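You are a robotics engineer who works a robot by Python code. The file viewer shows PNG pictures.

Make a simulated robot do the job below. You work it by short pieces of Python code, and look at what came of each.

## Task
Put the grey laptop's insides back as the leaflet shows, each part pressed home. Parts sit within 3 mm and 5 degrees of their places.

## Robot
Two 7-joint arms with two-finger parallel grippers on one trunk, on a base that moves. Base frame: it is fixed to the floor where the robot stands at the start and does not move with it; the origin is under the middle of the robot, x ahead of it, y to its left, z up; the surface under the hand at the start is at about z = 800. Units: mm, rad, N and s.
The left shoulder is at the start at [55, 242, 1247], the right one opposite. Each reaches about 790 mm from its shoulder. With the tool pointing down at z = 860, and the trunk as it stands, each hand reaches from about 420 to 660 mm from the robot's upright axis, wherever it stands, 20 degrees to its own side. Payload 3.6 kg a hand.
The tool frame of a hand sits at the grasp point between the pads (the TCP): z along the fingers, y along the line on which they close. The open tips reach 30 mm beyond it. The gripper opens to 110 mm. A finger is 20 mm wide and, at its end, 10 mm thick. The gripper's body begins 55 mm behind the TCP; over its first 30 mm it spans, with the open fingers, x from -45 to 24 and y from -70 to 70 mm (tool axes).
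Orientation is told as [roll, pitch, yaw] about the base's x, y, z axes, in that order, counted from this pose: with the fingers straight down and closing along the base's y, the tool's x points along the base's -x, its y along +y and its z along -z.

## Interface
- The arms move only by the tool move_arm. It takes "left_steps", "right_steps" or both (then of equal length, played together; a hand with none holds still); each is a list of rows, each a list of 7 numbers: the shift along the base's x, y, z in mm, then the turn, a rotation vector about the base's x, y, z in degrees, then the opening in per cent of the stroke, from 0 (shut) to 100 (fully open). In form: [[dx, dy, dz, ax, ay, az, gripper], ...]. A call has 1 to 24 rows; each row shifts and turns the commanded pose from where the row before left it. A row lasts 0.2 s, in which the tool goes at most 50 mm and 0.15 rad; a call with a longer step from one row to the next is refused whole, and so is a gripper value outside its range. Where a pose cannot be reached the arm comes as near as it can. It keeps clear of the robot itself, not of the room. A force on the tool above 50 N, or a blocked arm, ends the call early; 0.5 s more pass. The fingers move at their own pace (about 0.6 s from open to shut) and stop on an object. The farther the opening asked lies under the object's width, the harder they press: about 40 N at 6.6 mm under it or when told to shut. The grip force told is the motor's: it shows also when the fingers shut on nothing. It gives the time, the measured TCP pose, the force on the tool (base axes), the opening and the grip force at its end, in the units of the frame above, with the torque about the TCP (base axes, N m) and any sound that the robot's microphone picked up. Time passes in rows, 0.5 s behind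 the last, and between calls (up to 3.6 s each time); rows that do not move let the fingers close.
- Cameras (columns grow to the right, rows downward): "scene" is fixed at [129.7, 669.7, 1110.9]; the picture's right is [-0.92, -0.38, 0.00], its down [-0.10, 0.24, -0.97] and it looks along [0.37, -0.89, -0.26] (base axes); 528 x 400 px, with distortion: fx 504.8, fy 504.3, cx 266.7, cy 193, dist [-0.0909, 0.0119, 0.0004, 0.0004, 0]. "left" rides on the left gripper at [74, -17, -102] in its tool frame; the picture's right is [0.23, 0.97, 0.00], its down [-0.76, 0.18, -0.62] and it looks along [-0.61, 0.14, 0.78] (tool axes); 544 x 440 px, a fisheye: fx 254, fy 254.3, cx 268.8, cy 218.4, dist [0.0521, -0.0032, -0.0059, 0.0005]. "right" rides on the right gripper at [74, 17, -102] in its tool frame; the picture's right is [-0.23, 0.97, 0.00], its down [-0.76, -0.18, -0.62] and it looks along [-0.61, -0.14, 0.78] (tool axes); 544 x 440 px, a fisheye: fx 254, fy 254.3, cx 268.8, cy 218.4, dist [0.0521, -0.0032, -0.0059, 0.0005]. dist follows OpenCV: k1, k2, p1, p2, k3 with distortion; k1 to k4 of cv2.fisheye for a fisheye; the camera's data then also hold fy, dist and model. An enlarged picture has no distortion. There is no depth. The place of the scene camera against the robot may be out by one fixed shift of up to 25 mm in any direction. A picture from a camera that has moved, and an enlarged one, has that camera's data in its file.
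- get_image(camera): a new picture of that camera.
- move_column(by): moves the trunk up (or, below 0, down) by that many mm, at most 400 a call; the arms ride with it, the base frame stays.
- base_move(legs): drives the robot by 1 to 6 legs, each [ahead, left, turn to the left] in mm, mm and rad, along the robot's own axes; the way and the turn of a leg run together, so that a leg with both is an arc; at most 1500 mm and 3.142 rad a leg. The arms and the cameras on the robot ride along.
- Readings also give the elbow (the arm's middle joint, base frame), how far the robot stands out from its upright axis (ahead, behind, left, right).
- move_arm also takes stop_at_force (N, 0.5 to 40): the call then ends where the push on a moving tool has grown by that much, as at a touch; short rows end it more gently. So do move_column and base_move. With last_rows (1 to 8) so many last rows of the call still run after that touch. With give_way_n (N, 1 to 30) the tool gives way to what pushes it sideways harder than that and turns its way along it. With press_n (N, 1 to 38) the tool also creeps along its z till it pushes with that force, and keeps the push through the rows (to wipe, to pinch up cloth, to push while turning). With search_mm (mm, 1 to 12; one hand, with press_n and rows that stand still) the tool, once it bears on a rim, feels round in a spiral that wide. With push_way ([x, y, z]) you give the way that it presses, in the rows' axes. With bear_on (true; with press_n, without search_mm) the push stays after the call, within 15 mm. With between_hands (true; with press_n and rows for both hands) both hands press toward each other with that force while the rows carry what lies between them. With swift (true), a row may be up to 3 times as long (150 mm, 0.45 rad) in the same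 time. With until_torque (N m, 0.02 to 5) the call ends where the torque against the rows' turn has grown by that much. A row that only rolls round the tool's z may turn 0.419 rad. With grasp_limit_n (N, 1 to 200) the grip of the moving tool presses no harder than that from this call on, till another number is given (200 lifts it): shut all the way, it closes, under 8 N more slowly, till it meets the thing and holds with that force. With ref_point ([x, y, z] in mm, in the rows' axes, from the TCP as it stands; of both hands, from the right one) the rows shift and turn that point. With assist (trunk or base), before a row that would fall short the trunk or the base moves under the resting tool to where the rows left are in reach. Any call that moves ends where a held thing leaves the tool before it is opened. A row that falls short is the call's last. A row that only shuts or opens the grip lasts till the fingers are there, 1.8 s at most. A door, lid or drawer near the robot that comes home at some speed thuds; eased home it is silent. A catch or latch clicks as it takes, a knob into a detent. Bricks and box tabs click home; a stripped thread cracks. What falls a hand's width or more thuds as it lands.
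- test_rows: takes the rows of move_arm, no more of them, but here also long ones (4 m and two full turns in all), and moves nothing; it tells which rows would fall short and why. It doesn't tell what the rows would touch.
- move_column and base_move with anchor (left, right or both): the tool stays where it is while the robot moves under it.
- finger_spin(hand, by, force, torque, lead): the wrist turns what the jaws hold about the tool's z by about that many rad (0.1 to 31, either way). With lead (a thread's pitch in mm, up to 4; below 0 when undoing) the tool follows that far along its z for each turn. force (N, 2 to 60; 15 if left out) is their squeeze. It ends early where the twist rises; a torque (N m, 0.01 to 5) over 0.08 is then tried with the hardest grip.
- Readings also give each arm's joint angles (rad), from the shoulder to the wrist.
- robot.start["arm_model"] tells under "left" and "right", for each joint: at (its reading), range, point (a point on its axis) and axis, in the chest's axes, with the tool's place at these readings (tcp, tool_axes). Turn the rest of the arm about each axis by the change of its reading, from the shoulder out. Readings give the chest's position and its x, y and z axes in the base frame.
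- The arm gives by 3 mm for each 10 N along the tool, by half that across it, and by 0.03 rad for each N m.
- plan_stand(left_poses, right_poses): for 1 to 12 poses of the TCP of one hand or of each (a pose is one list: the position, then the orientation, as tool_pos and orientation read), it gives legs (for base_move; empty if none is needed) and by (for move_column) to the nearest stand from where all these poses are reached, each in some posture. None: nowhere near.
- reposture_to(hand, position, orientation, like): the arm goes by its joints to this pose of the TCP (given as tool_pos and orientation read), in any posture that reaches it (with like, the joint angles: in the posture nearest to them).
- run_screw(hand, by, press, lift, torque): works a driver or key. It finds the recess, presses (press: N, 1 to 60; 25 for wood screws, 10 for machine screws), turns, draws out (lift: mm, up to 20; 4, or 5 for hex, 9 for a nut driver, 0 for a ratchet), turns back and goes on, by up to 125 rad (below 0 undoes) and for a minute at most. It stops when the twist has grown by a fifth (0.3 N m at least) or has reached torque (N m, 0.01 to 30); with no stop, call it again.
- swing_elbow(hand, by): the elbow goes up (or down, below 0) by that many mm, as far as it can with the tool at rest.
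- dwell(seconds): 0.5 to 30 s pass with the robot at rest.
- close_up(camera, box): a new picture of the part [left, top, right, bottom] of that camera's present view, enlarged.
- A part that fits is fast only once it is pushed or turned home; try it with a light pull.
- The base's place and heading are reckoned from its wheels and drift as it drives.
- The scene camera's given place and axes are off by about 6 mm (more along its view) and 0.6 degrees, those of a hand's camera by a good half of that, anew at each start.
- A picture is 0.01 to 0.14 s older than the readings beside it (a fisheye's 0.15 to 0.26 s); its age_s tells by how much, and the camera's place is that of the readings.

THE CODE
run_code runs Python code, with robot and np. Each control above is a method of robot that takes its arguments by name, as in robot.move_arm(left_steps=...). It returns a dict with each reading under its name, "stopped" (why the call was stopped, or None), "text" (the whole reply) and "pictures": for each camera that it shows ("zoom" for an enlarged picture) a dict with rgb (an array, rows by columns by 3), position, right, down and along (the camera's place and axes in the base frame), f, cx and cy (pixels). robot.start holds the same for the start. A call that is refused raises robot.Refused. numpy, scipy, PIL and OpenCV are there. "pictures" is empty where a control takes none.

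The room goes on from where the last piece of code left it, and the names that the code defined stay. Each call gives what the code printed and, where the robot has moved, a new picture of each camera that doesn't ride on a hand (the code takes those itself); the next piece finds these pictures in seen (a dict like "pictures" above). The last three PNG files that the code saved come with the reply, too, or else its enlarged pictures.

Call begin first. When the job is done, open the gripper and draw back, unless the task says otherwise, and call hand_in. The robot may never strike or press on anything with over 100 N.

Request:
begin()

```text
The code runs in /workdir/runs/start0.
time_s: 0.0
left_tool_pos: [345.8, -42.5, 1058.5]
left_orientation: [0.0, 0.0, 0.0]
left_wrist_force: [-0.6, 0.7, -0.2]
left_ft_torque: [-0.01, 0.01, -0.03]
left_opening: 110.0
left_grasp_force: 0.2
left_joint angles: [1.824, 0.094, -1.709, 1.857, 2.199, -1.691, 2.255]
left_elbow: [366.3, 243.8, 1291.2]
right_tool_pos: [168.7, -579.5, 1015.1]
right_orientation: [0.001, 0.0, -0.001]
right_wrist_force: [0.1, -0.8, -0.8]
right_ft_torque: [0.02, 0.02, -0.03]
right_opening: 110.1
right_grasp_force: 0.0
right_joint angles: [1.354, 0.253, 1.585, 2.065, 1.026, 2.213, 0.061]
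right_elbow: [334.4, -347.2, 1157.6]
trunk travel left (down, up): [-362.0, 401.0]
robot x, y, heading: [0.7, 3.1, -0.002]
stands out: [431.0, 273.0, 307.0, 649.0]
chest position: [36.4, -0.6, 1248.5]
chest axes: [[0.9952, 0.0, -0.0983], [0.0, 1.0, 0.0002], [0.0983, -0.0002, 0.9952]]
at 0 s; pictures: scene
```

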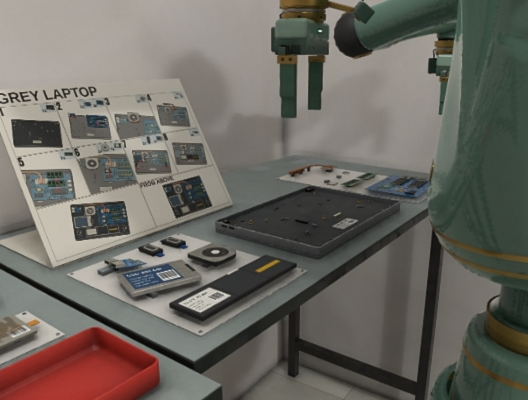

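```python
import numpy as np, cv2, json
from PIL import Image
print(robot.start.keys())
print(robot.start['arm_model'])
def save(p,name):
    Image.fromarray(p['rgb']).save(name)
l=robot.get_image(camera='left'); r=robot.get_image(camera='right')
print(l['text']); print({k:v for k,v in l['pictures']['left'].items() if k!='rgb'})
save(l['pictures']['left'],'l.png'); save(r['pictures']['right'],'r.png')
z=robot.close_up(camera='scene',box=[0,70,240,270])
print(z['text'])
save(z['pictures']['zoom'],'z.png')
```

```text
dict_keys(['stopped', 'text', 'time_s', 'left_tool_pos', 'left_orientation', 'left_wrist_force', 'left_ft_torque', 'left_opening', 'left_grasp_force', 'left_joint angles', 'left_elbow', 'right_tool_pos', 'right_orientation', 'right_wrist_force', 'right_ft_torque', 'right_opening', 'right_grasp_force', 'right_joint angles', 'right_elbow', 'trunk travel left (down, up)', 'robot x, y, heading', 'stands out', 'chest position', 'chest axes', 'pictures', 'arm_model'])
{'left': {'at': [1.82457, 0.09495, -1.70938, 1.85668, 2.19964, -1.69053, 2.25531], 'range': [[-1.15192, 2.96706], [-0.40143, 2.56563], [-2.56563, 2.56563], [0.03491, 2.51327], [-2.86234, 2.86234], [-2.86234, 2.86234], [-3.00197, 3.00197]], 'point': [[19.4, 173.9, 0.2], [19.4, 242.0, 0.2], [109.6, 250.8, 23.6], [323.7, 242.8, 75.1], [337.7, 147.7, 65.0], [308.1, -42.8, 30.5], [313.5, -42.8, -24.2]], 'axis': [[0.0, -1.0, 0.0002], [-0.2515, 0.0002, 0.9678], [-0.9635, -0.0948, -0.2504], [0.2365, 0.1372, -0.9619], [0.1513, 0.9727, 0.176], [-0.7168, 0.5477, 0.4315], [-0.0985, 0.0003, 0.9951]], 'slides': [False, False, False, False, False, False, False], 'tcp': [326.8, -42.9, -158.6], 'tool_axes': [[-0.9951, -0.0001, -0.0985], [-0.0001, 1.0, -0.0003], [0.0985, -0.0003, -0.9951]]}, 'right': {'at': [1.35403,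 0.25272, 1.58389, 2.0649, 1.02625, 2.21343, 0.06144], 'range': [[-1.15192, 2.96706], [-0.40143, 2.56563], [-2.56563, 2.56563], [0.03491, 2.51327], [-2.86234, 2.86234], [-2.86234, 2.86234], [-3.00197, 3.00197]], 'point': [[19.4, -173.4, 0.3], [19.4, -241.5, 0.3], [107.9, -264.9, -19.2], [307.3, -347.7, -63.3], [266.8, -435.2, -55.7], [136.3, -578.9, -29.3], [141.7, -578.9, -84.1]], 'axis': [[0.0, -1.0, 0.0002], [-0.2146, -0.0002, -0.9767], [0.9457, -0.2501, -0.2077], [-0.2114, 0.0125, -0.9773], [-0.6659, -0.7338, 0.1347], [0.102, -0.8645, -0.4921], [0.0984, -0.0005, -0.9951]], 'slides': [False, False, False, False, False, False, False], 'tcp': [155.0, -578.9, -218.4], 'tool_axes': [[-0.9951, 0.0002, -0.0984], [0.0002, 1.0, -0.0004], [0.0984, -0.0005, -0.9951]]}}
taken
{'position': array([ 271.2,  -60.7, 1161.2]), 'right': array([-0.2286,  0.9735,  0.    ]), 'down': array([0.7615, 0.1788, 0.6229]), 'along': array([ 0.6064,  0.1425, -0.7823]), 'f': 254.0, 'cx': 268.8, 'cy': 218.4, 'fy': 254.3, 'dist': array([ 0.0521, -0.0032, -0.0059,  0.0005]), 'model': 'fisheye', 'age_s': 0.21}
1.93 times; it has an f, cx and cy of its own
at 0 s; pictures: l.png, r.png, z.png
```

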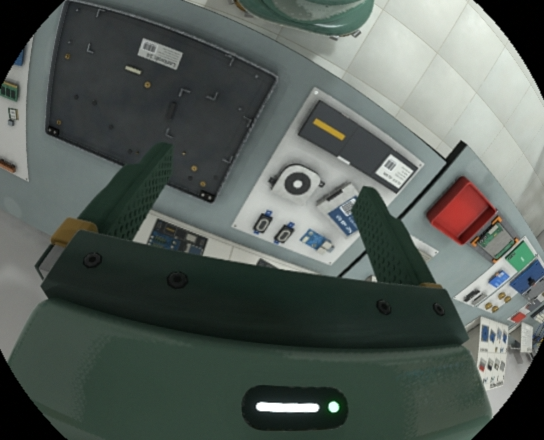

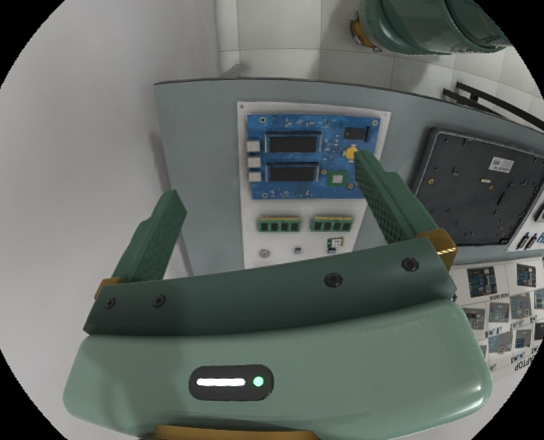

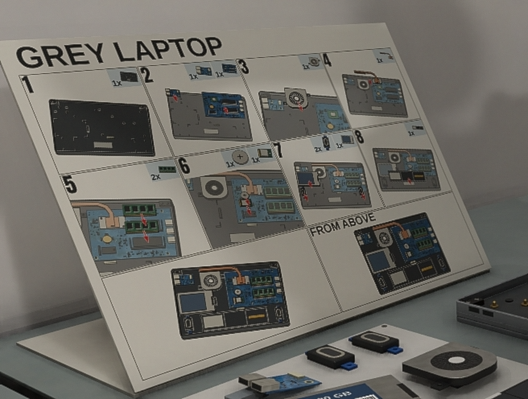

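```python
def zoom(cam,box,name=None):
    z=robot.close_up(camera=cam,box=[int(b) for b in box])
    p=z['pictures']['zoom']
    if name: save(p,name)
    return p
def mosaic(ims,cols,name):
    h=max(i.shape[0] for i in ims); w=max(i.shape[1] for i in ims)
    rows=(len(ims)+cols-1)//cols
    M=np.zeros((h*rows,w*cols,3),np.uint8)
    for k,i in enumerate(ims):
        r,c=divmod(k,cols); M[r*h:r*h+i.shape[0],c*w:c*w+i.shape[1]]=i
    Image.fromarray(M).save(name)
ims=[zoom('scene',b)['rgb'] for b in ([0,95,80,155],[48,92,128,152],[100,88,180,148],[135,85,215,145])]
mosaic(ims,2,'a.png')
ims=[zoom('scene',b)['rgb'] for b in ([10,145,90,210],[65,138,145,200],[118,130,198,190],[150,125,230,185])]
mosaic(ims,2,'b.png')
ims=[zoom('scene',b)['rgb'] for b in ([55,190,143,256],[140,165,228,231])]
mosaic(ims,2,'c.png')
```

```text
at 0 s; pictures: a.png, b.png, c.png
```

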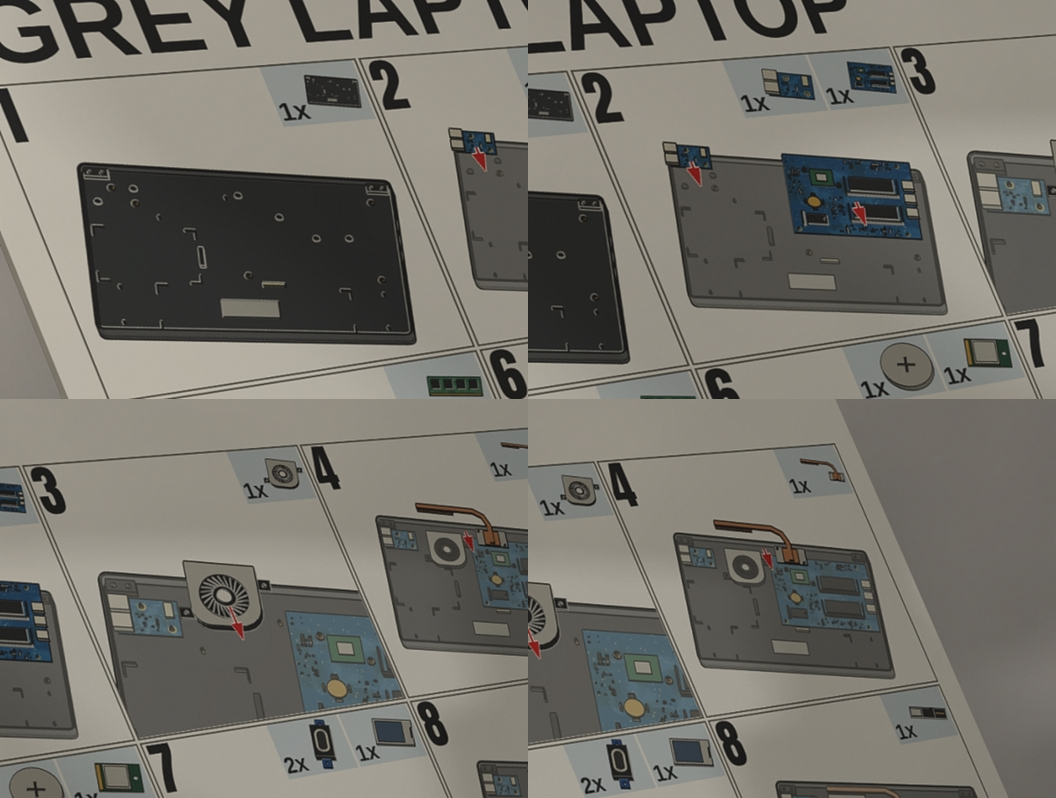

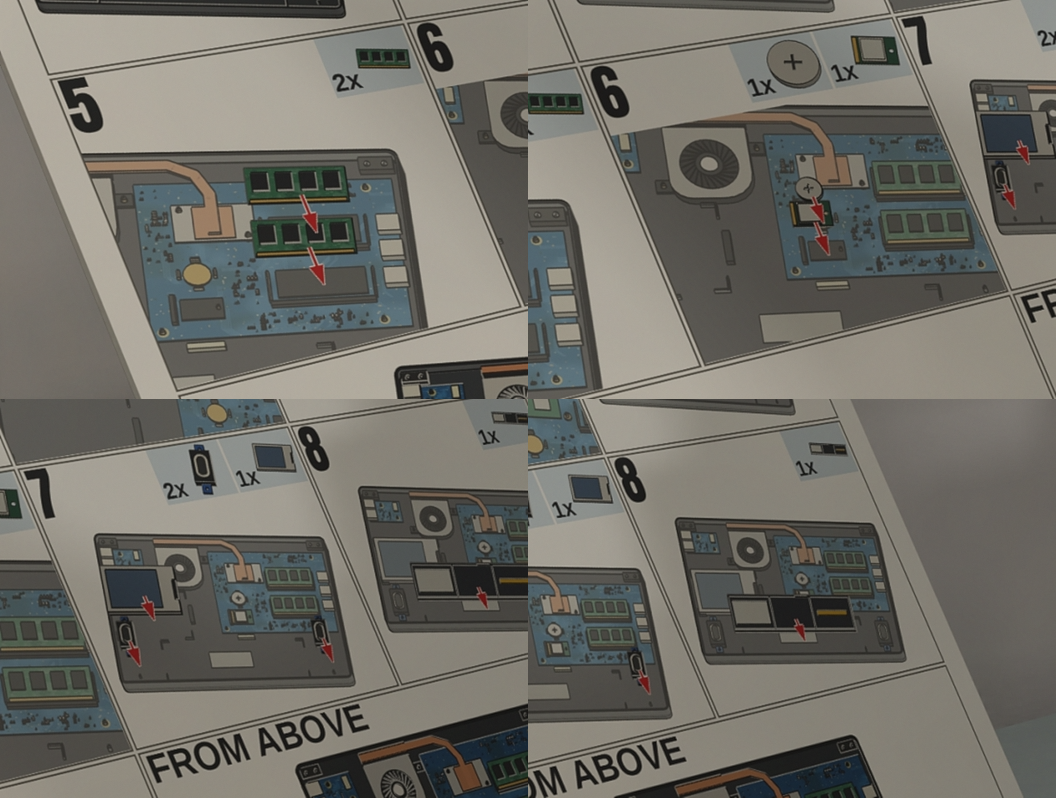

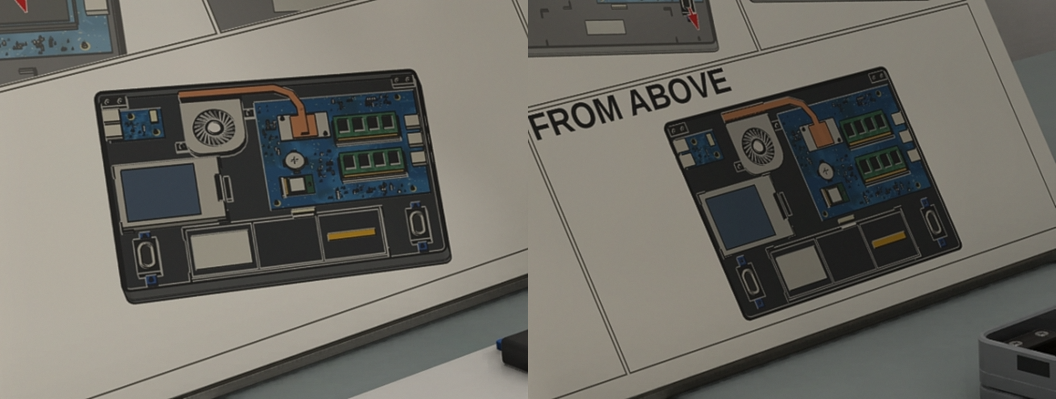

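```python
from scipy.spatial.transform import Rotation as Rot
def project(p,P):
    P=np.asarray(P,float); d=P-p['position']
    x=d@p['right']; y=d@p['down']; z=d@p['along']
    fy=p.get('fy',p['f'])
    if p.get('model')=='fisheye':
        r=np.hypot(x,y)+1e-12; th=np.arctan2(r,z); k=p['dist']
        td=th*(1+k[0]*th**2+k[1]*th**4+k[2]*th**6+k[3]*th**8)
        u=p['f']*td*x/r+p['cx']; v=fy*td*y/r+p['cy']
        u=np.where(th>1.35,-1e4,u)
    else:
        a=x/z;b=y/z
        if p.get('dist') is not None:
            k1,k2,p1,p2,k3=p['dist']; r2=a*a+b*b; s=1+k1*r2+k2*r2**2+k3*r2**3
            a,b=a*s+2*p1*a*b+p2*(r2+2*a*a), b*s+p1*(r2+2*b*b)+2*p2*a*b
        u=p['f']*a+p['cx']; v=fy*b+p['cy']
        u=np.where(z<=0,-1e4,u)
    return np.stack([u,v],-1)
def ray(p,u,v):
    fy=p.get('fy',p['f'])
    a=(u-p['cx'])/p['f']; b=(v-p['cy'])/fy
    if p.get('model')=='fisheye':
        td=np.hypot(a,b)+1e-12; th=td; k=p['dist']
        for _ in range(20): th=td/(1+k[0]*th**2+k[1]*th**4+k[2]*th**6+k[3]*th**8)
        d=np.array([np.sin(th)*a/td,np.sin(th)*b/td,np.cos(th)])
    else:
        if p.get('dist') is not None:
            q=cv2.undistortPoints(np.array([[[a,b]]],float),np.eye(3),np.array(p['dist']))[0,0]; a,b=q
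        d=np.array([a,b,1.]); d/=np.linalg.norm(d)
    return d[0]*p['right']+d[1]*p['down']+d[2]*p['along']
def hit(p,u,v,z):
    d=ray(p,u,v); return p['position']+d*(z-p['position'][2])/d[2]
def ortho(p,z,x0,x1,y0,y1,s):
    # picture: up=+x, right=-y ; s px/mm
    xs=x1-(np.arange(int((x1-x0)*s))+0.5)/s; ys=y1-(np.arange(int((y1-y0)*s))+0.5)/s
    X,Y=np.meshgrid(xs,ys,indexing='ij')
    uv=project(p,np.stack([X,Y,np.full_like(X,z)],-1)).astype(np.float32)
    return cv2.remap(p['rgb'],uv[...,0],uv[...,1],cv2.INTER_CUBIC)
def grid(im,x0,x1,y0,y1,s,step=50,lines=True):
    im=im.copy()
    for x in np.arange(np.ceil(x0/step)*step,x1,step):
        r=int(round((x1-x)*s-0.5))
        cv2.line(im,(0,r),(im.shape[1] if lines else 8,r),(255,255,0),1); cv2.putText(im,str(int(x)),(10,r-2),0,0.4,(255,0,0),1)
    for y in np.arange(np.ceil(y0/step)*step,y1,step):
        c=int(round((y1-y)*s-0.5))
        cv2.line(im,(c,0),(c,im.shape[0] if lines else 8),(255,255,0),1); cv2.putText(im,str(int(y)),(c+2,18),0,0.4,(255,0,0),1)
    return im
L0=l['pictures']['left']; R0=r['pictures']['right']; S0=robot.start['pictures']['scene']
B=(100,800,-800,500,1)
for n,p in (('a',L0),('b',R0),('c',S0)):
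    Image.fromarray(grid(ortho(p,800,*B),*B,step=100)).save(n+'.png')
p=zoom('left',[100,50,200,130]); print({k:v for k,v in p.items() if k!='rgb'},p['rgb'].shape)
```

```text
{'position': array([ 271.2,  -60.7, 1161.2]), 'right': array([-0.2286,  0.9735,  0.    ]), 'down': array([0.7615, 0.1788, 0.6229]), 'along': array([ 0.6064,  0.1425, -0.7823]), 'f': 886.2, 'cx': 798.0, 'cy': 832.4, 'age_s': 0.21} (544, 544, 3)
at 0 s; pictures: a.png, b.png, c.png
```

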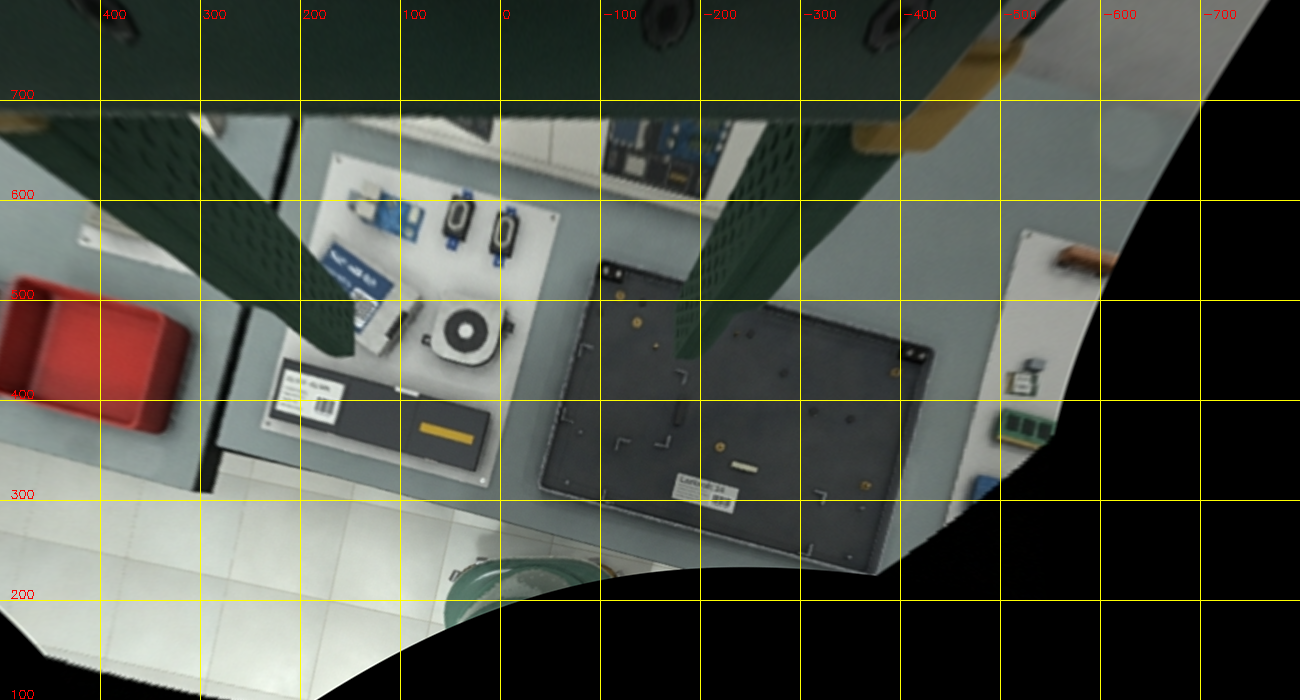

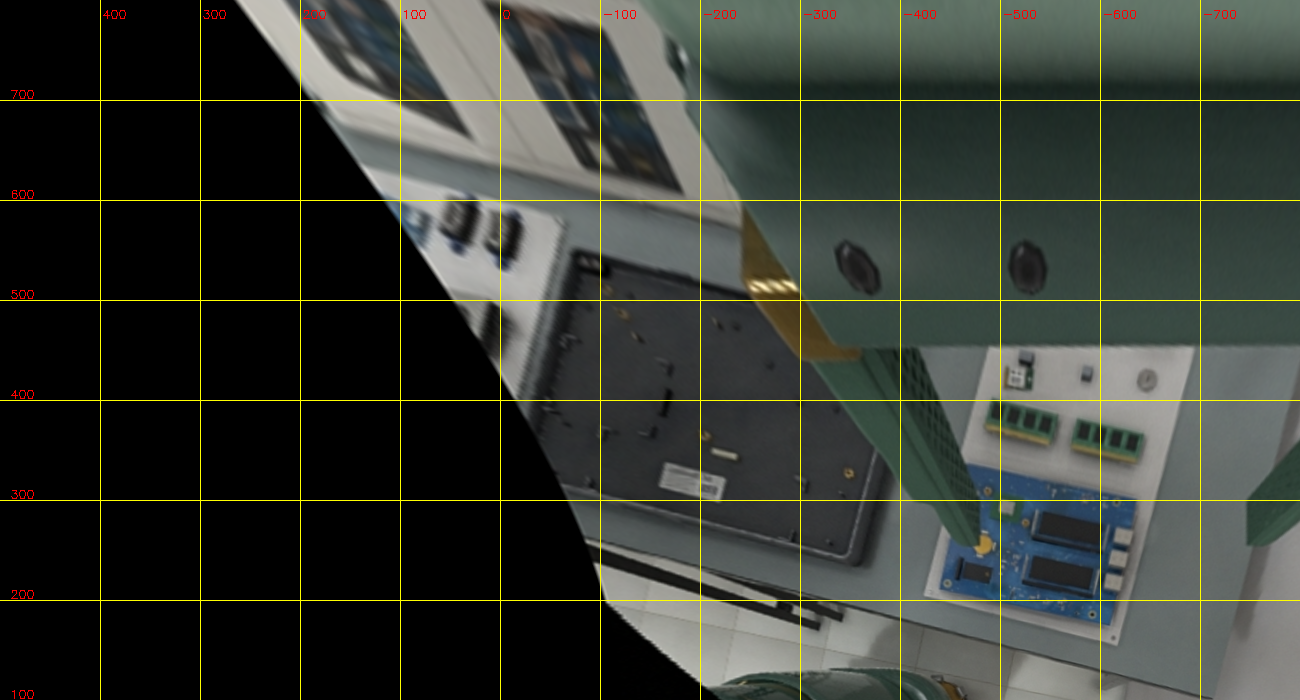

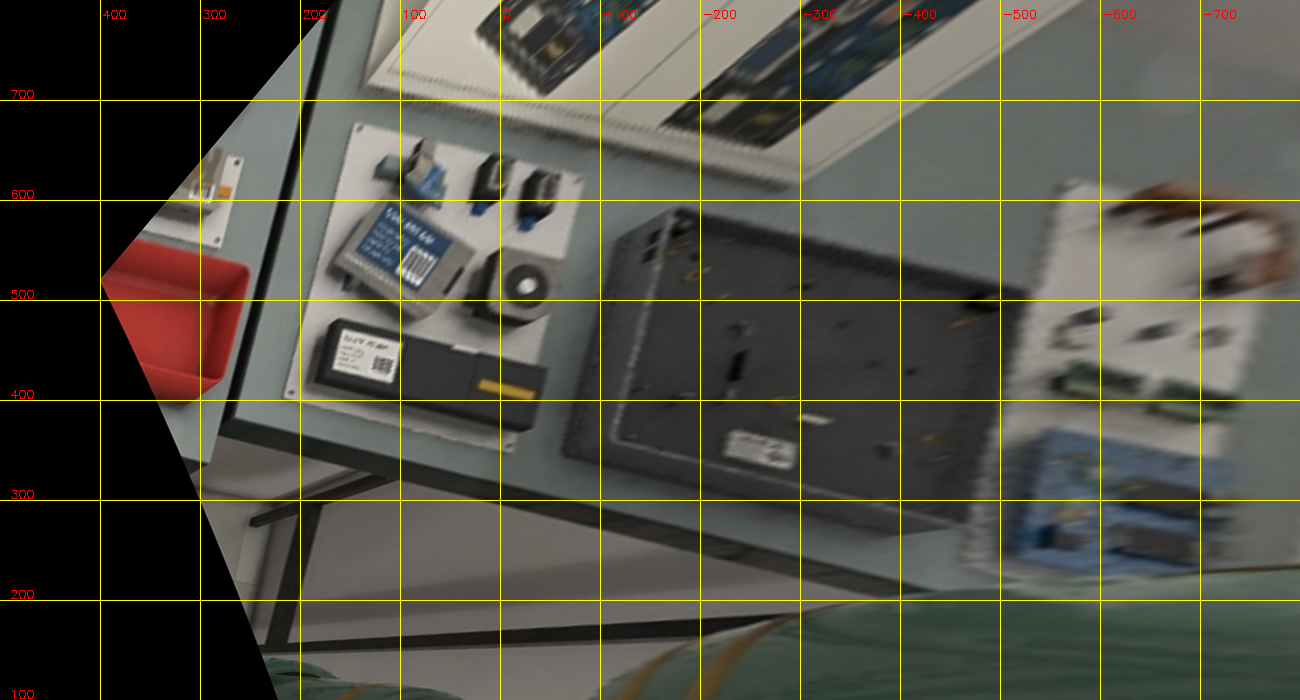

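```python
import time
t=time.time(); p=zoom('left',[100,50,200,130]); print(time.time()-t)
RZ=np.diag([-1.,1,-1])
def Rof(o): return Rot.from_euler('xyz',o).as_matrix()@RZ
def oof(R): return Rot.from_matrix(R@RZ.T).as_euler('xyz')
state=dict(robot.start)
def test(hand,pos,yaw=0,R=None):
    p0=np.array(state[hand+'_tool_pos']); R0=Rof(state[hand+'_orientation'])
    if R is None: R=Rof([0,0,np.radians(yaw)])
    rv=np.degrees(Rot.from_matrix(R@R0.T).as_rotvec())
    return robot.test_rows(**{hand+'_steps':[list(np.array(pos)-p0)+list(rv)+[100]]})
t=time.time()
o=test('left',[480,-130,850],-13); print(o, time.time()-t)
for pos in ([330,-80,850],[580,110,850],[390,110,850],[400,-250,850]):
    print('L',pos,test('left',pos,-13)['text'])
for pos in ([260,-530,850],[540,-600,850],[420,-640,850],[380,-320,850],[280,-340,850],[450,-250,850]):
    print('R',pos,test('right',pos,-13)['text'])
```

```text
0.39377379417419434
{'stopped': None, 'text': 'left hand would fall short: row 1 (row 1: joint 2 at its end (1 is at the shoulder); short by 11.0 mm and 0.0 rad; the last pose is in reach with the trunk moved by -100.0 mm; with assist the robot looks for a place from which the rows are in reach)', 'left hand would fall short': 'row 1 (row 1: joint 2 at its end (1 is at the shoulder); short by 11.0 mm and 0.0 rad; the last pose is in reach with the trunk moved by -100.0 mm; with assist the robot looks for a place from which the rows are in reach)', 'pictures': {}} 0.2160046100616455
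L [330, -80, 850] every row is in reach
L [580, 110, 850] every row is in reach
L [390, 110, 850] every row is in reach
L [400, -250, 850] left hand would fall short: row 1 (row 1: joint 2 at its end (1 is at the shoulder); short by 94.0 mm and 0.07 rad; no clear posture reaches the last pose from here; it does with the base 71.0 mm ahead and -71.0 to the left; it does with the tool turned by [-0.436, -0.279, 0.0] rad about the base axes; with assist the robot looks for a place from which the rows are in reach)
R [260, -530, 850] every row is in reach
R [540, -600, 850] right hand would fall short: row 1 (row 1: the arm is stretched; short by 40.0 mm and 0.017 rad; the last pose is in reach with the trunk moved by -200.0 mm; with assist the robot looks for a place from which the rows are in reach)
R [420, -640, 850] every row is in reach
R [380, -320, 850] every row is in reach
R [280, -340, 850] every row is in reach
R [450, -250, 850] right hand would fall short: row 1 (row 1: joint 2, 3 at its end (1 is at the shoulder); short by 68.0 mm and 0.035 rad; another posture of the arm reaches the last pose; with assist the robot looks for a place from which the rows are in reach)
at 0 s; pictures: scene, 016_zoom.png
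```

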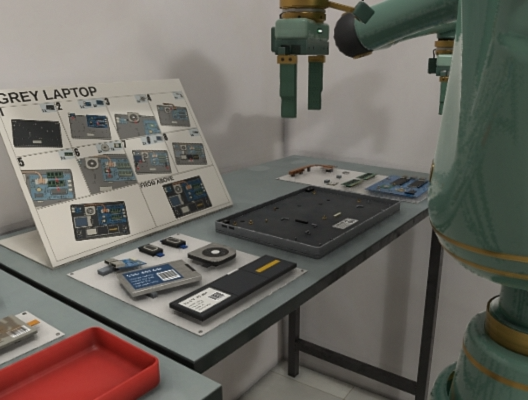

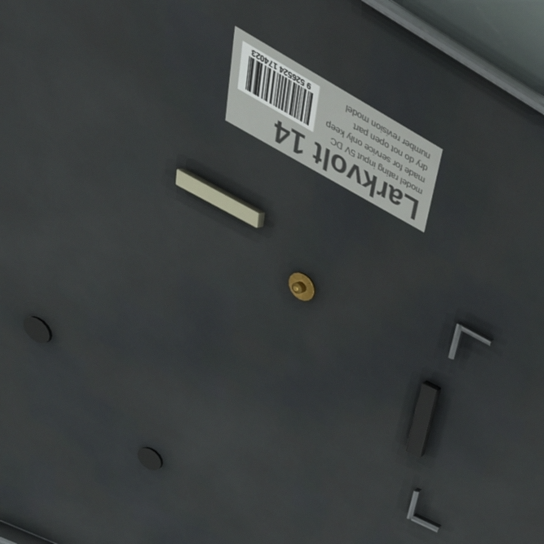

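```python
TY=np.radians(-13.5)
def T2B(a,b=None,z=None):
    # table-aligned coords -> base
    if b is None: a,b,z=a[0],a[1],a[2]
    c,s=np.cos(TY),np.sin(TY)
    return np.stack([c*np.asarray(a)-s*np.asarray(b),s*np.asarray(a)+c*np.asarray(b),np.asarray(z)+0*np.asarray(a)],-1)
def B2T(P):
    P=np.asarray(P,float);c,s=np.cos(TY),np.sin(TY)
    return np.stack([c*P[...,0]+s*P[...,1],-s*P[...,0]+c*P[...,1],P[...,2]],-1)
def pts_T(z,x0,x1,y0,y1,s):
    xs=x1-(np.arange(int((x1-x0)*s))+0.5)/s; ys=y1-(np.arange(int((y1-y0)*s))+0.5)/s
    X,Y=np.meshgrid(xs,ys,indexing='ij')
    return T2B(X,Y,np.full_like(X,z))
def orthoT(ps,z,x0,x1,y0,y1,s):
    P=pts_T(z,x0,x1,y0,y1,s)
    out=np.zeros(P.shape[:2]+(3,),np.uint8); best=np.full(P.shape[:2],-1.)
    if isinstance(ps,dict): ps=[ps]
    for p in ps:
        uv=project(p,P).astype(np.float32); h,w=p['rgb'].shape[:2]
        m=np.minimum(np.minimum(uv[...,0],w-1-uv[...,0]),np.minimum(uv[...,1],h-1-uv[...,1]))
        sc=np.where(m<0,-2,m*1e-3 if p.get('model')=='fisheye' else m+1)
        im=cv2.remap(p['rgb'],uv[...,0],uv[...,1],cv2.INTER_CUBIC)
        k=sc>best; out[k]=im[k]; best[k]=sc[k]
    return out
def tiles(cam,z,x0,x1,y0,y1,size=90):
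    full=robot.get_image(camera=cam)['pictures'][cam]
    P=pts_T(z,x0,x1,y0,y1,0.5).reshape(-1,3); uv=project(full,P)
    h,w=full['rgb'].shape[:2]
    ok=(uv[:,0]>1)&(uv[:,0]<w-2)&(uv[:,1]>1)&(uv[:,1]<h-2); P=P[ok]; uv=uv[ok]
    ps=[full]; todo=np.ones(len(P),bool)
    st=size*0.95
    u0,v0=uv.min(0); u1,v1=uv.max(0)
    nu=max(1,int(np.ceil((u1-u0)/st))); nv=max(1,int(np.ceil((v1-v0)/st)))
    for i in range(nu):
        for j in range(nv):
            cu=(u0+u1)/2+(i-(nu-1)/2)*st; cv=(v0+v1)/2+(j-(nv-1)/2)*st
            ins=(abs(uv[:,0]-cu)<=st/2+.5)&(abs(uv[:,1]-cv)<=st/2+.5)
            if not (ins&todo).any(): continue
            cu=np.clip(cu,size/2,w-size/2); cv=np.clip(cv,size/2,h-size/2)
            try: p=zoom(cam,[cu-size/2,cv-size/2,cu+size/2,cv+size/2])
            except robot.Refused as e: print('ref',e); continue
            ps.append(p); q=project(p,P); H,W=p['rgb'].shape[:2]
            todo&=~((q[:,0]>3)&(q[:,0]<W-4)&(q[:,1]>3)&(q[:,1]<H-4))
    return ps
def show(ps,z,B,name,step=20,gam=0.8):
    im=orthoT(ps,z,*B)
    im=(255*(im/255.)**gam).astype(np.uint8)
    Image.fromarray(grid(im,*B,step=step,lines=False)).save(name)
B=(290,660,50,340,3)
ps=tiles('left',805,*B[:4]); print(len(ps)); show(ps,805,B,'a.png')
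B=(290,570,-330,40,3)
ps=tiles('left',815,*B[:4]); print(len(ps)); show(ps,815,B,'b.png')
B=(290,620,-600,-330,3.5)
ps=tiles('right',805,*B[:4]); print(len(ps)); show(ps,805,B,'c.png')
```

```text
10
10
10
at 0 s; pictures: a.png, b.png, c.png
```

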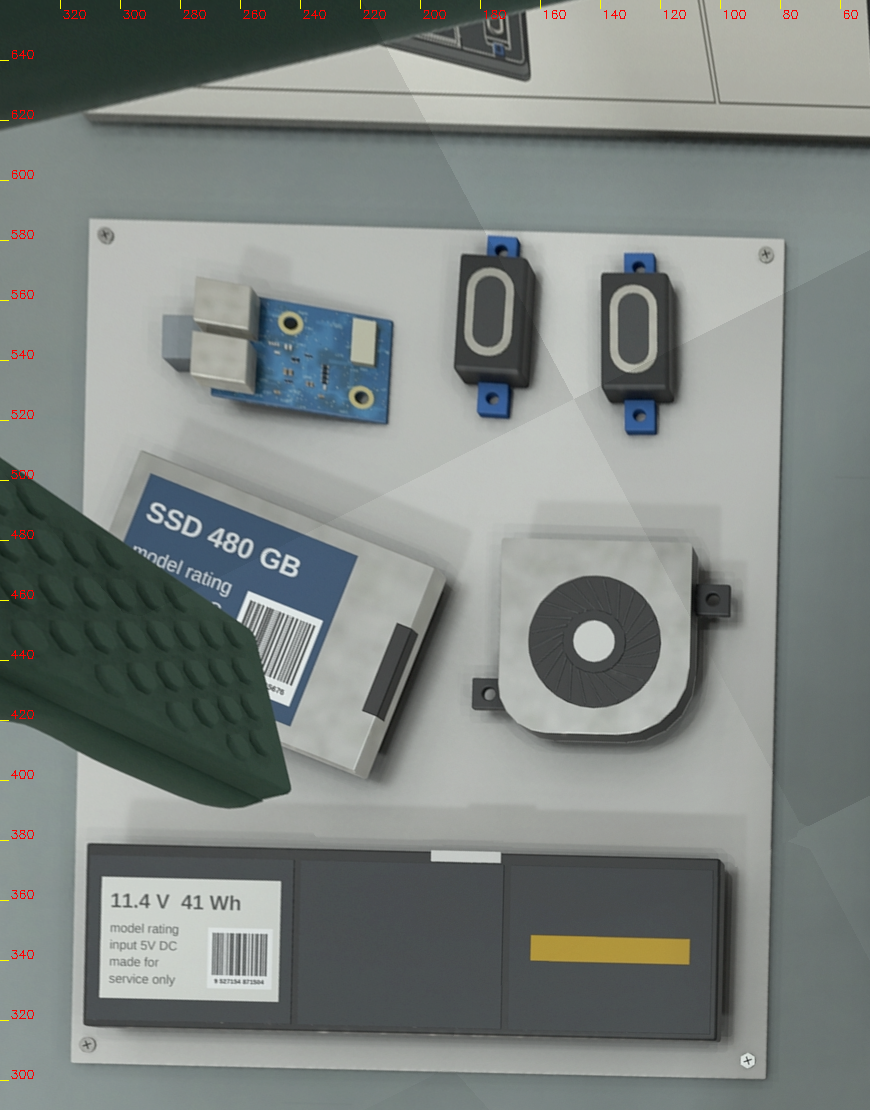

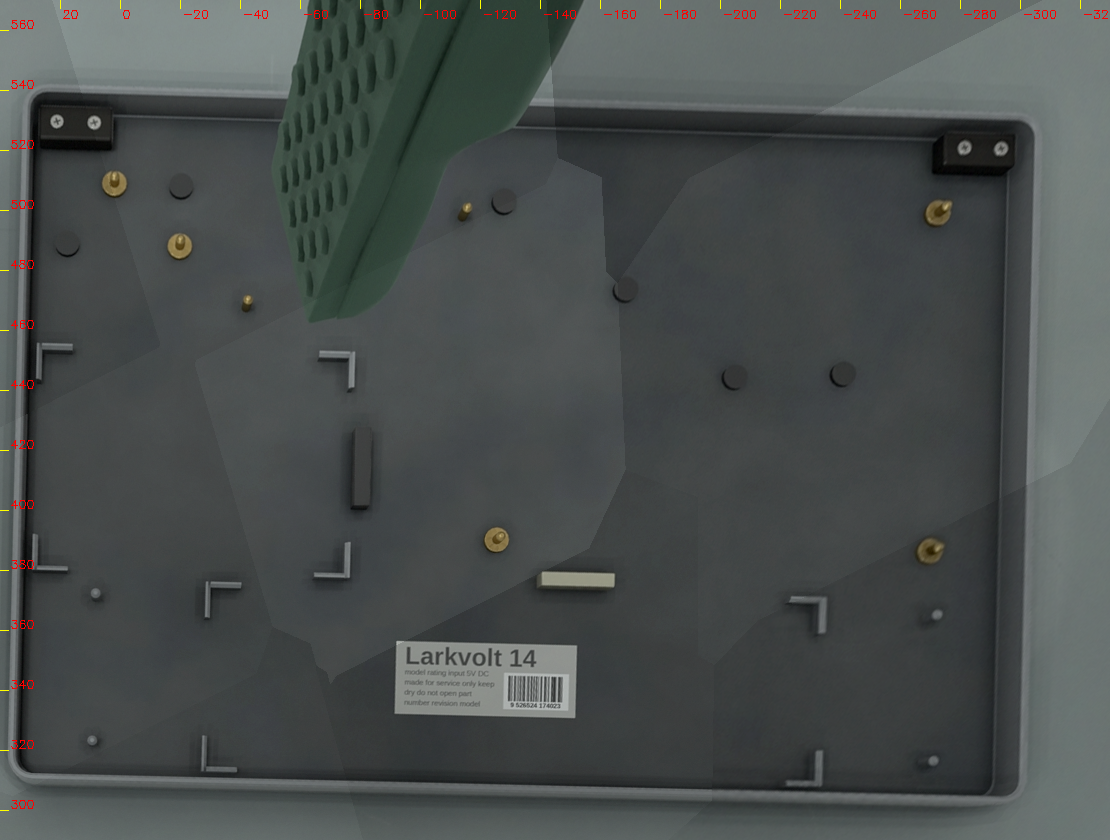

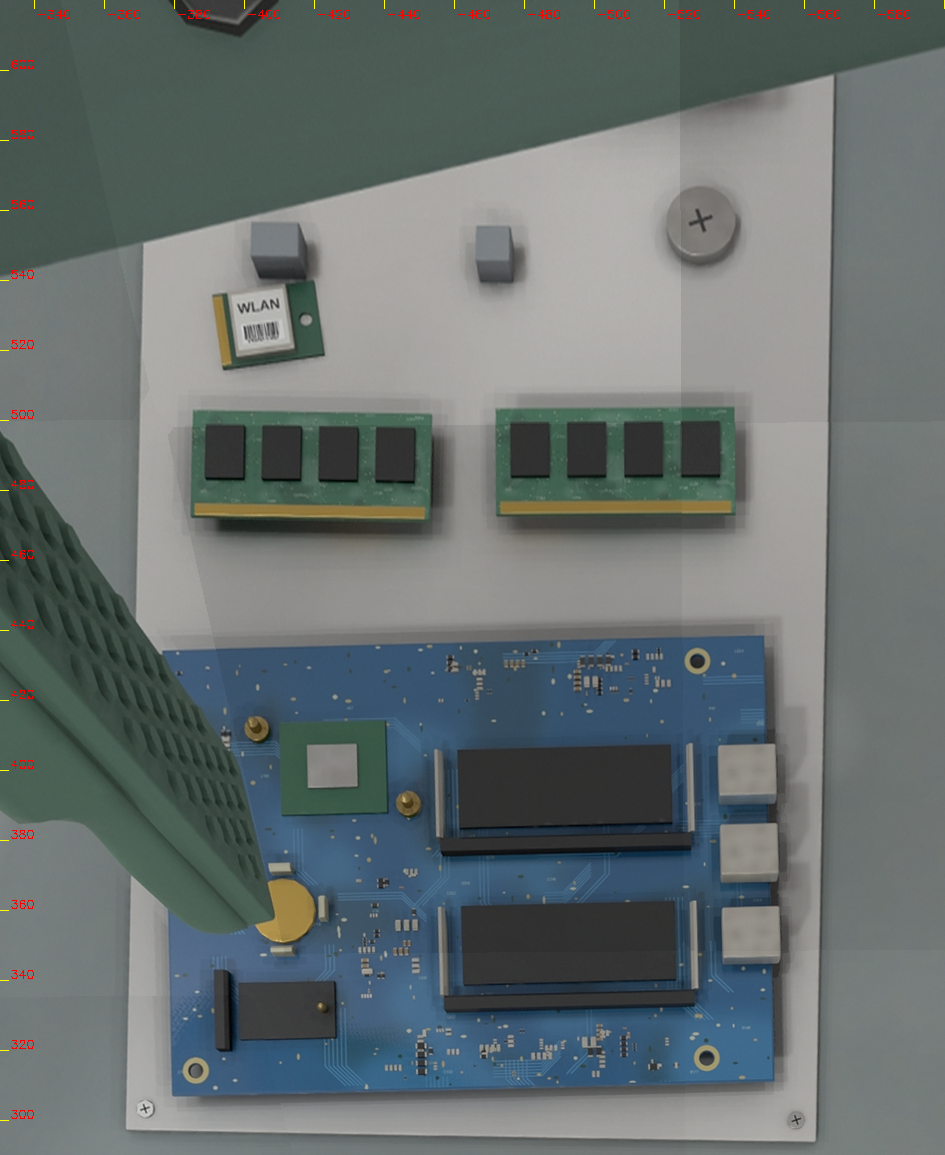

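```python
ims=[zoom('scene',b)['rgb'] for b in ([85,230,173,296],[135,222,223,288],[110,255,210,330],[165,235,265,310])]
mosaic(ims,2,'a.png')
ims=[zoom('scene',b)['rgb'] for b in ([275,150,345,203],[325,150,395,203],[360,155,440,215],[200,195,288,261])]
mosaic(ims,2,'b.png')
```

```text
at 0 s; pictures: a.png, b.png
```

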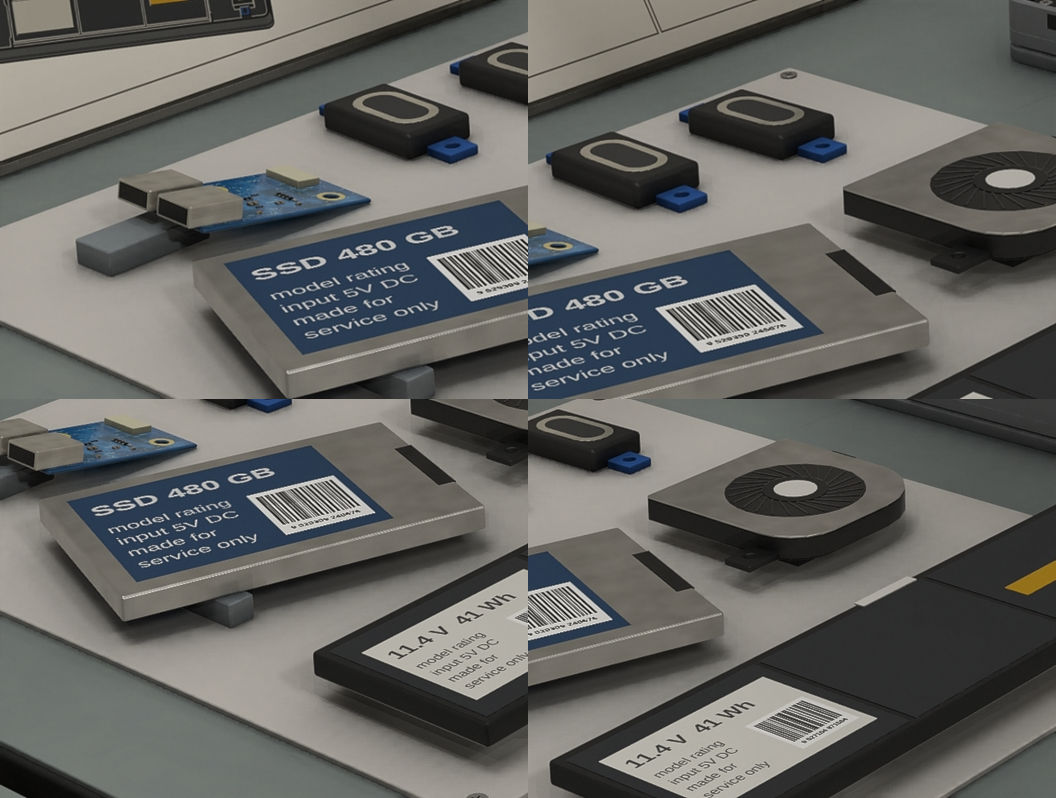

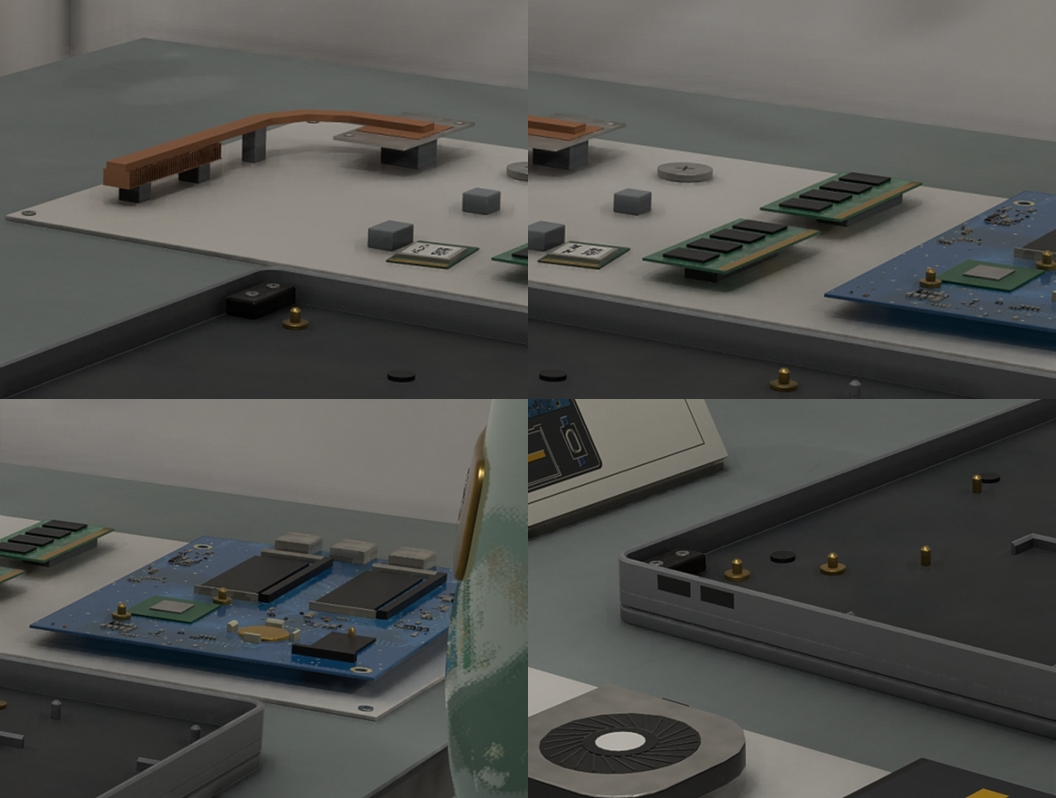

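```python
print('wall/floor',B2T(hit(R0,217,5,0)),B2T(hit(R0,220,60,0)))
print('table right edge',B2T(hit(R0,155,85,800)),B2T(hit(R0,180,230,800)))
def pose(a,b,z,yaw=0): return list(T2B(a,b,z))+[0,0,TY+np.radians(yaw)]
LP=[pose(545,245,830),pose(345,205,830),pose(545,130,830),pose(500,0,840),pose(345,10,840),pose(345,-130,840),pose(500,-80,840),pose(420,-25,840)]
RP=[pose(370,-470,830),pose(640,-470,840),pose(550,-530,830),pose(440,-200,840),pose(510,-130,840),pose(400,-150,840),pose(345,-270,840)]
print(robot.plan_stand(left_poses=LP,right_poses=RP)['text'])
print(robot.plan_stand(left_poses=LP)['text'])
print(robot.plan_stand(right_poses=RP)['text'])
```

```text
wall/floor [  59.17616938 -727.23168703    0.        ] [ 289.0293306 -724.2917088    0.       ]
table right edge [ 265.97080879 -667.11281849  800.        ] [ 504.68844749 -676.32228776  800.        ]
legs: [[75.0, -75.0, 0.0]]
by: 0.0
legs: [[0.0, -75.0, 0.0], [0.0, 0.0, -0.262]]
by: -100.0
legs: [[75.0, -75.0, 0.0]]
by: 0.0
at 0 s; pictures: scene
```

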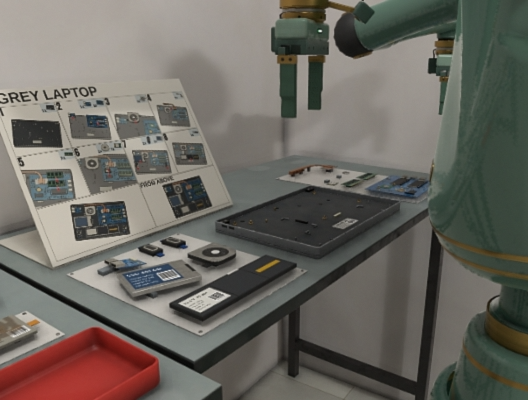

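```python
GR={'left':100,'right':100}
def upd(o):
    for k,v in o.items():
        if k not in('pictures',): state[k]=v
    return o
def P_(h): return np.array(state[h+'_tool_pos'],float)
def R_(h): return Rof(state[h+'_orientation'])
def F_(h): return np.array(state[h+'_wrist_force'],float)
def RT(yaw=0,pitch=0,roll=0):
    # orientation in table axes, degrees
    return Rot.from_euler('z',TY).as_matrix()@Rof(np.radians([roll,pitch,yaw]))
def oT(R): return np.degrees(oof(Rot.from_euler('z',-TY).as_matrix()@R))
def rep(h,o=None):
    s=f"{h} T={np.round(B2T(P_(h)),1)} o={np.round(oT(R_(h)),2)} F={np.round(B2T(F_(h)),1)} M={np.round(B2T(np.array(state[h+'_ft_torque'])),2)} open={state[h+'_opening']} gf={state[h+'_grasp_force']}"
    if o is not None:
        if o['stopped']: s+=' STOP:'+str(o['stopped'])
        known=set(robot.start.keys())
        for k in o:
            if k not in known: s+=f' [{k}: {o[k]}]'
    print(s)
def mkrows(h,pos,R=None,step=40,rstep=7,grip=None,n=None):
    d=np.array(pos,float)-P_(h)
    rv=np.zeros(3) if R is None else np.degrees(Rot.from_matrix(R@R_(h).T).as_rotvec())
    if n is None: n=int(max(1,np.ceil(np.linalg.norm(d)/step),np.ceil(np.linalg.norm(rv)/rstep)))
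    g=GR[h] if grip is None else grip
    return [list(map(float,list(d/n)+list(rv/n)+[g])) for _ in range(n)]
def run(h,rows,quiet=False,**kw):
    for i in range(0,len(rows),24):
        o=upd(robot.move_arm(**{h+'_steps':rows[i:i+24]},**kw))
        if o['stopped']: break
    GR[h]=rows[-1][6]
    if not quiet or o['stopped']: rep(h,o)
    return o
def chk(h,pos,R=None):
    return robot.test_rows(**{h+'_steps':mkrows(h,pos,R,n=8)})['text']
def go(h,t,R=None,step=40,rstep=7,grip=None,quiet=False,check=True,**kw):
    pos=T2B(np.array(t,float))
    if check:
        c=chk(h,pos,R)
        if 'every row' not in c: raise Exception(c)
    return run(h,mkrows(h,pos,R,step,rstep,grip),quiet,**kw)
def rel(h,d,step=40,quiet=False,grip=None,**kw):
    return run(h,mkrows(h,P_(h)+T2B(np.array(d,float)),None,step,7,grip),quiet,**kw)
o=go('right',[330,-400,1050],RT(13.5))
print(o['text'])
```

```text
right T=[ 328.8 -398.6 1048.4] o=[-0.23 -0.06 13.5 ] F=[ 0.9  0.  -0.1] M=[-0.01 -0.01  0.01] open=110.1 gf=0.0 [right joints allow a turn about the tool's z of: [3.142, -5.236]]
time_s: 1.3
left_tool_pos: [345.5, -42.4, 1058.6]
left_orientation: [0.0, 0.0, 0.0]
left_wrist_force: [-0.8, -0.4, -0.6]
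left_ft_torque: [-0.03, -0.02, 0.03]
left_opening: 110.0
left_grasp_force: 0.0
left_joint angles: [1.826, 0.094, -1.71, 1.857, 2.201, -1.691, 2.255]
left_elbow: [366.0, 241.4, 1292.3]
right_tool_pos: [226.7, -464.4, 1048.4]
right_orientation: [-0.004, -0.001, 0.0]
right_wrist_force: [0.9, -0.2, -0.1]
right_ft_torque: [-0.01, -0.01, 0.01]
right_opening: 110.1
right_grasp_force: 0.0
right_joint angles: [1.44, -0.182, 1.443, 2.372, 0.867, 2.239, 0.176]
right_elbow: [362.4, -217.2, 1182.2]
right joints allow a turn about the tool's z of: [3.142, -5.236]
trunk travel left (down, up): [-362.0, 401.0]
robot x, y, heading: [0.7, 3.1, -0.002]
stands out: [433.0, 273.0, 307.0, 534.0]
chest position: [36.3, -0.6, 1248.5]
chest axes: [[0.9952, -0.0001, -0.0983], [0.0001, 1.0, 0.0002], [0.0983, -0.0002, 0.9952]]
at 1 s; pictures: scene
```

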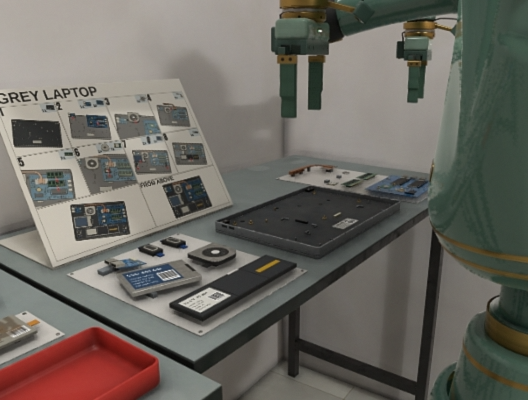

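```python
go('right',B2T([340,-380,1050]),RT(13.5))
o=upd(robot.base_move(legs=[[0,0,-0.255],[-30,-135,0]]))
print(o['text'])
```

```text
right T=[ 421.3 -288.  1050.9] o=[-0.11  0.23 13.44] F=[ 0.2  0.1 -0.4] M=[-0.01 -0.    0.02] open=110.1 gf=0.1 [right joints allow a turn about the tool's z of: [1.745, -4.712]]
time_s: 7.0
left_tool_pos: [260.7, -254.4, 1058.2]
left_orientation: [0.0, 0.001, -0.252]
left_wrist_force: [0.0, -0.2, -0.2]
left_ft_torque: [-0.03, -0.01, 0.02]
left_opening: 110.0
left_grasp_force: 0.0
left_joint angles: [1.822, 0.094, -1.71, 1.857, 2.197, -1.689, 2.255]
left_elbow: [348.9, 18.5, 1292.9]
right_tool_pos: [171.2, -580.0, 1051.4]
right_orientation: [0.002, 0.004, -0.252]
right_wrist_force: [-1.0, 0.1, 0.0]
right_ft_torque: [0.0, 0.0, 0.03]
right_opening: 110.1
right_grasp_force: 0.0
right_joint angles: [2.403, -0.293, 2.365, 2.229, 0.941, 0.923, 1.414]
right_elbow: [178.7, -366.9, 1436.4]
trunk travel left (down, up): [-363.0, 401.0]
robot x, y, heading: [-61.8, -130.6, -0.254]
stands out: [431.0, 314.0, 307.0, 450.0]
chest position: [-29.3, -135.4, 1248.5]
chest axes: [[0.9634, -0.2496, -0.0978], [0.2507, 0.9681, -0.0004], [0.0948, -0.0242, 0.9952]]
at 7 s; pictures: scene
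```

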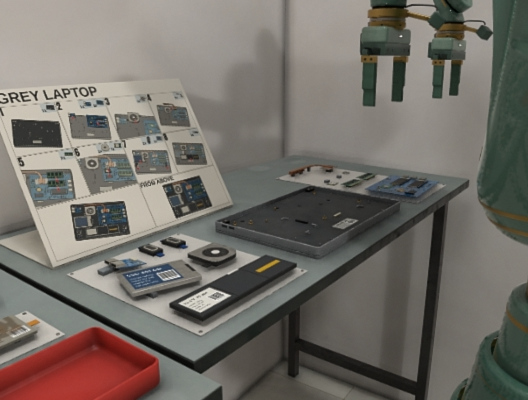

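```python
TY=np.radians(-14.7)
LP=[pose(545,255,830),pose(345,215,830),pose(545,140,830),pose(500,10,840),pose(345,20,840),pose(345,-120,840),pose(500,-70,840),pose(420,-15,840)]
RP=[pose(380,-460,830),pose(640,-460,840),pose(560,-520,830),pose(440,-190,840),pose(510,-120,840),pose(400,-140,840),pose(345,-260,840)]
print(robot.plan_stand(left_poses=LP,right_poses=RP)['text'])
for p in LP: print('L',np.round(B2T(p[:3])),chk('left',p[:3],RT(0)))
for p in RP: print('R',np.round(B2T(p[:3])),chk('right',p[:3],RT(0)))
```

```text
legs: [[150.0, 75.0, 0.0], [0.0, 0.0, 0.262]]
by: 0.0
L [545. 255. 830.] every row is in reach
L [345. 215. 830.] every row is in reach
L [545. 140. 830.] every row is in reach
L [500.  10. 840.] every row is in reach
L [345.  20. 840.] every row is in reach
L [ 345. -120.  840.] every row is in reach
L [500. -70. 840.] every row is in reach
L [420. -15. 840.] every row is in reach
R [ 380. -460.  830.] every row is in reach
R [ 640. -460.  840.] right hand would fall short: row 7, 8 (row 7: the arm is stretched; short by 7.0 mm and 0.0 rad; the last pose is in reach with the trunk moved by -200.0 mm; with assist the robot looks for a place from which the rows are in reach)
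R [ 560. -520.  830.] every row is in reach
R [ 440. -190.  840.] right hand would fall short: row 2, 3, 4, 5, 6, 7, 8 (row 2: joint 2, 3 at its end (1 is at the shoulder); short by 22.0 mm and 0.0 rad; another posture of the arm reaches the last pose; with assist the robot looks for a place from which the rows are in reach)
R [ 510. -120.  840.] right hand would fall short: row 2, 3, 4, 5, 6, 7, 8 (row 2: joint 2, 3 at its end (1 is at the shoulder); short by 42.0 mm and 0.0 rad; the last pose is in reach with the trunk moved by -100.0 mm; with assist the robot looks for a place from which the rows are in reach)
R [ 400. -140.  840.] right hand would fall short: row 2, 3, 4, 5, 6, 7, 8 (row 2: joint 2, 3 at its end (1 is at the shoulder); short by 37.0 mm and 0.0 rad; the last pose is in reach with the trunk moved by 50.0 mm; with assist the robot looks for a place from which the rows are in reach)
R [ 345. -260.  840.] right hand would fall short: row 3, 4, 5, 6, 7, 8 (row 3: joint 2, 3 at its end (1 is at the shoulder); short by 44.0 mm and 0.0 rad; the last pose is in reach with the trunk moved by 50.0 mm; with assist the robot looks for a place from which the rows are in reach)
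at 7 s; pictures: scene
```

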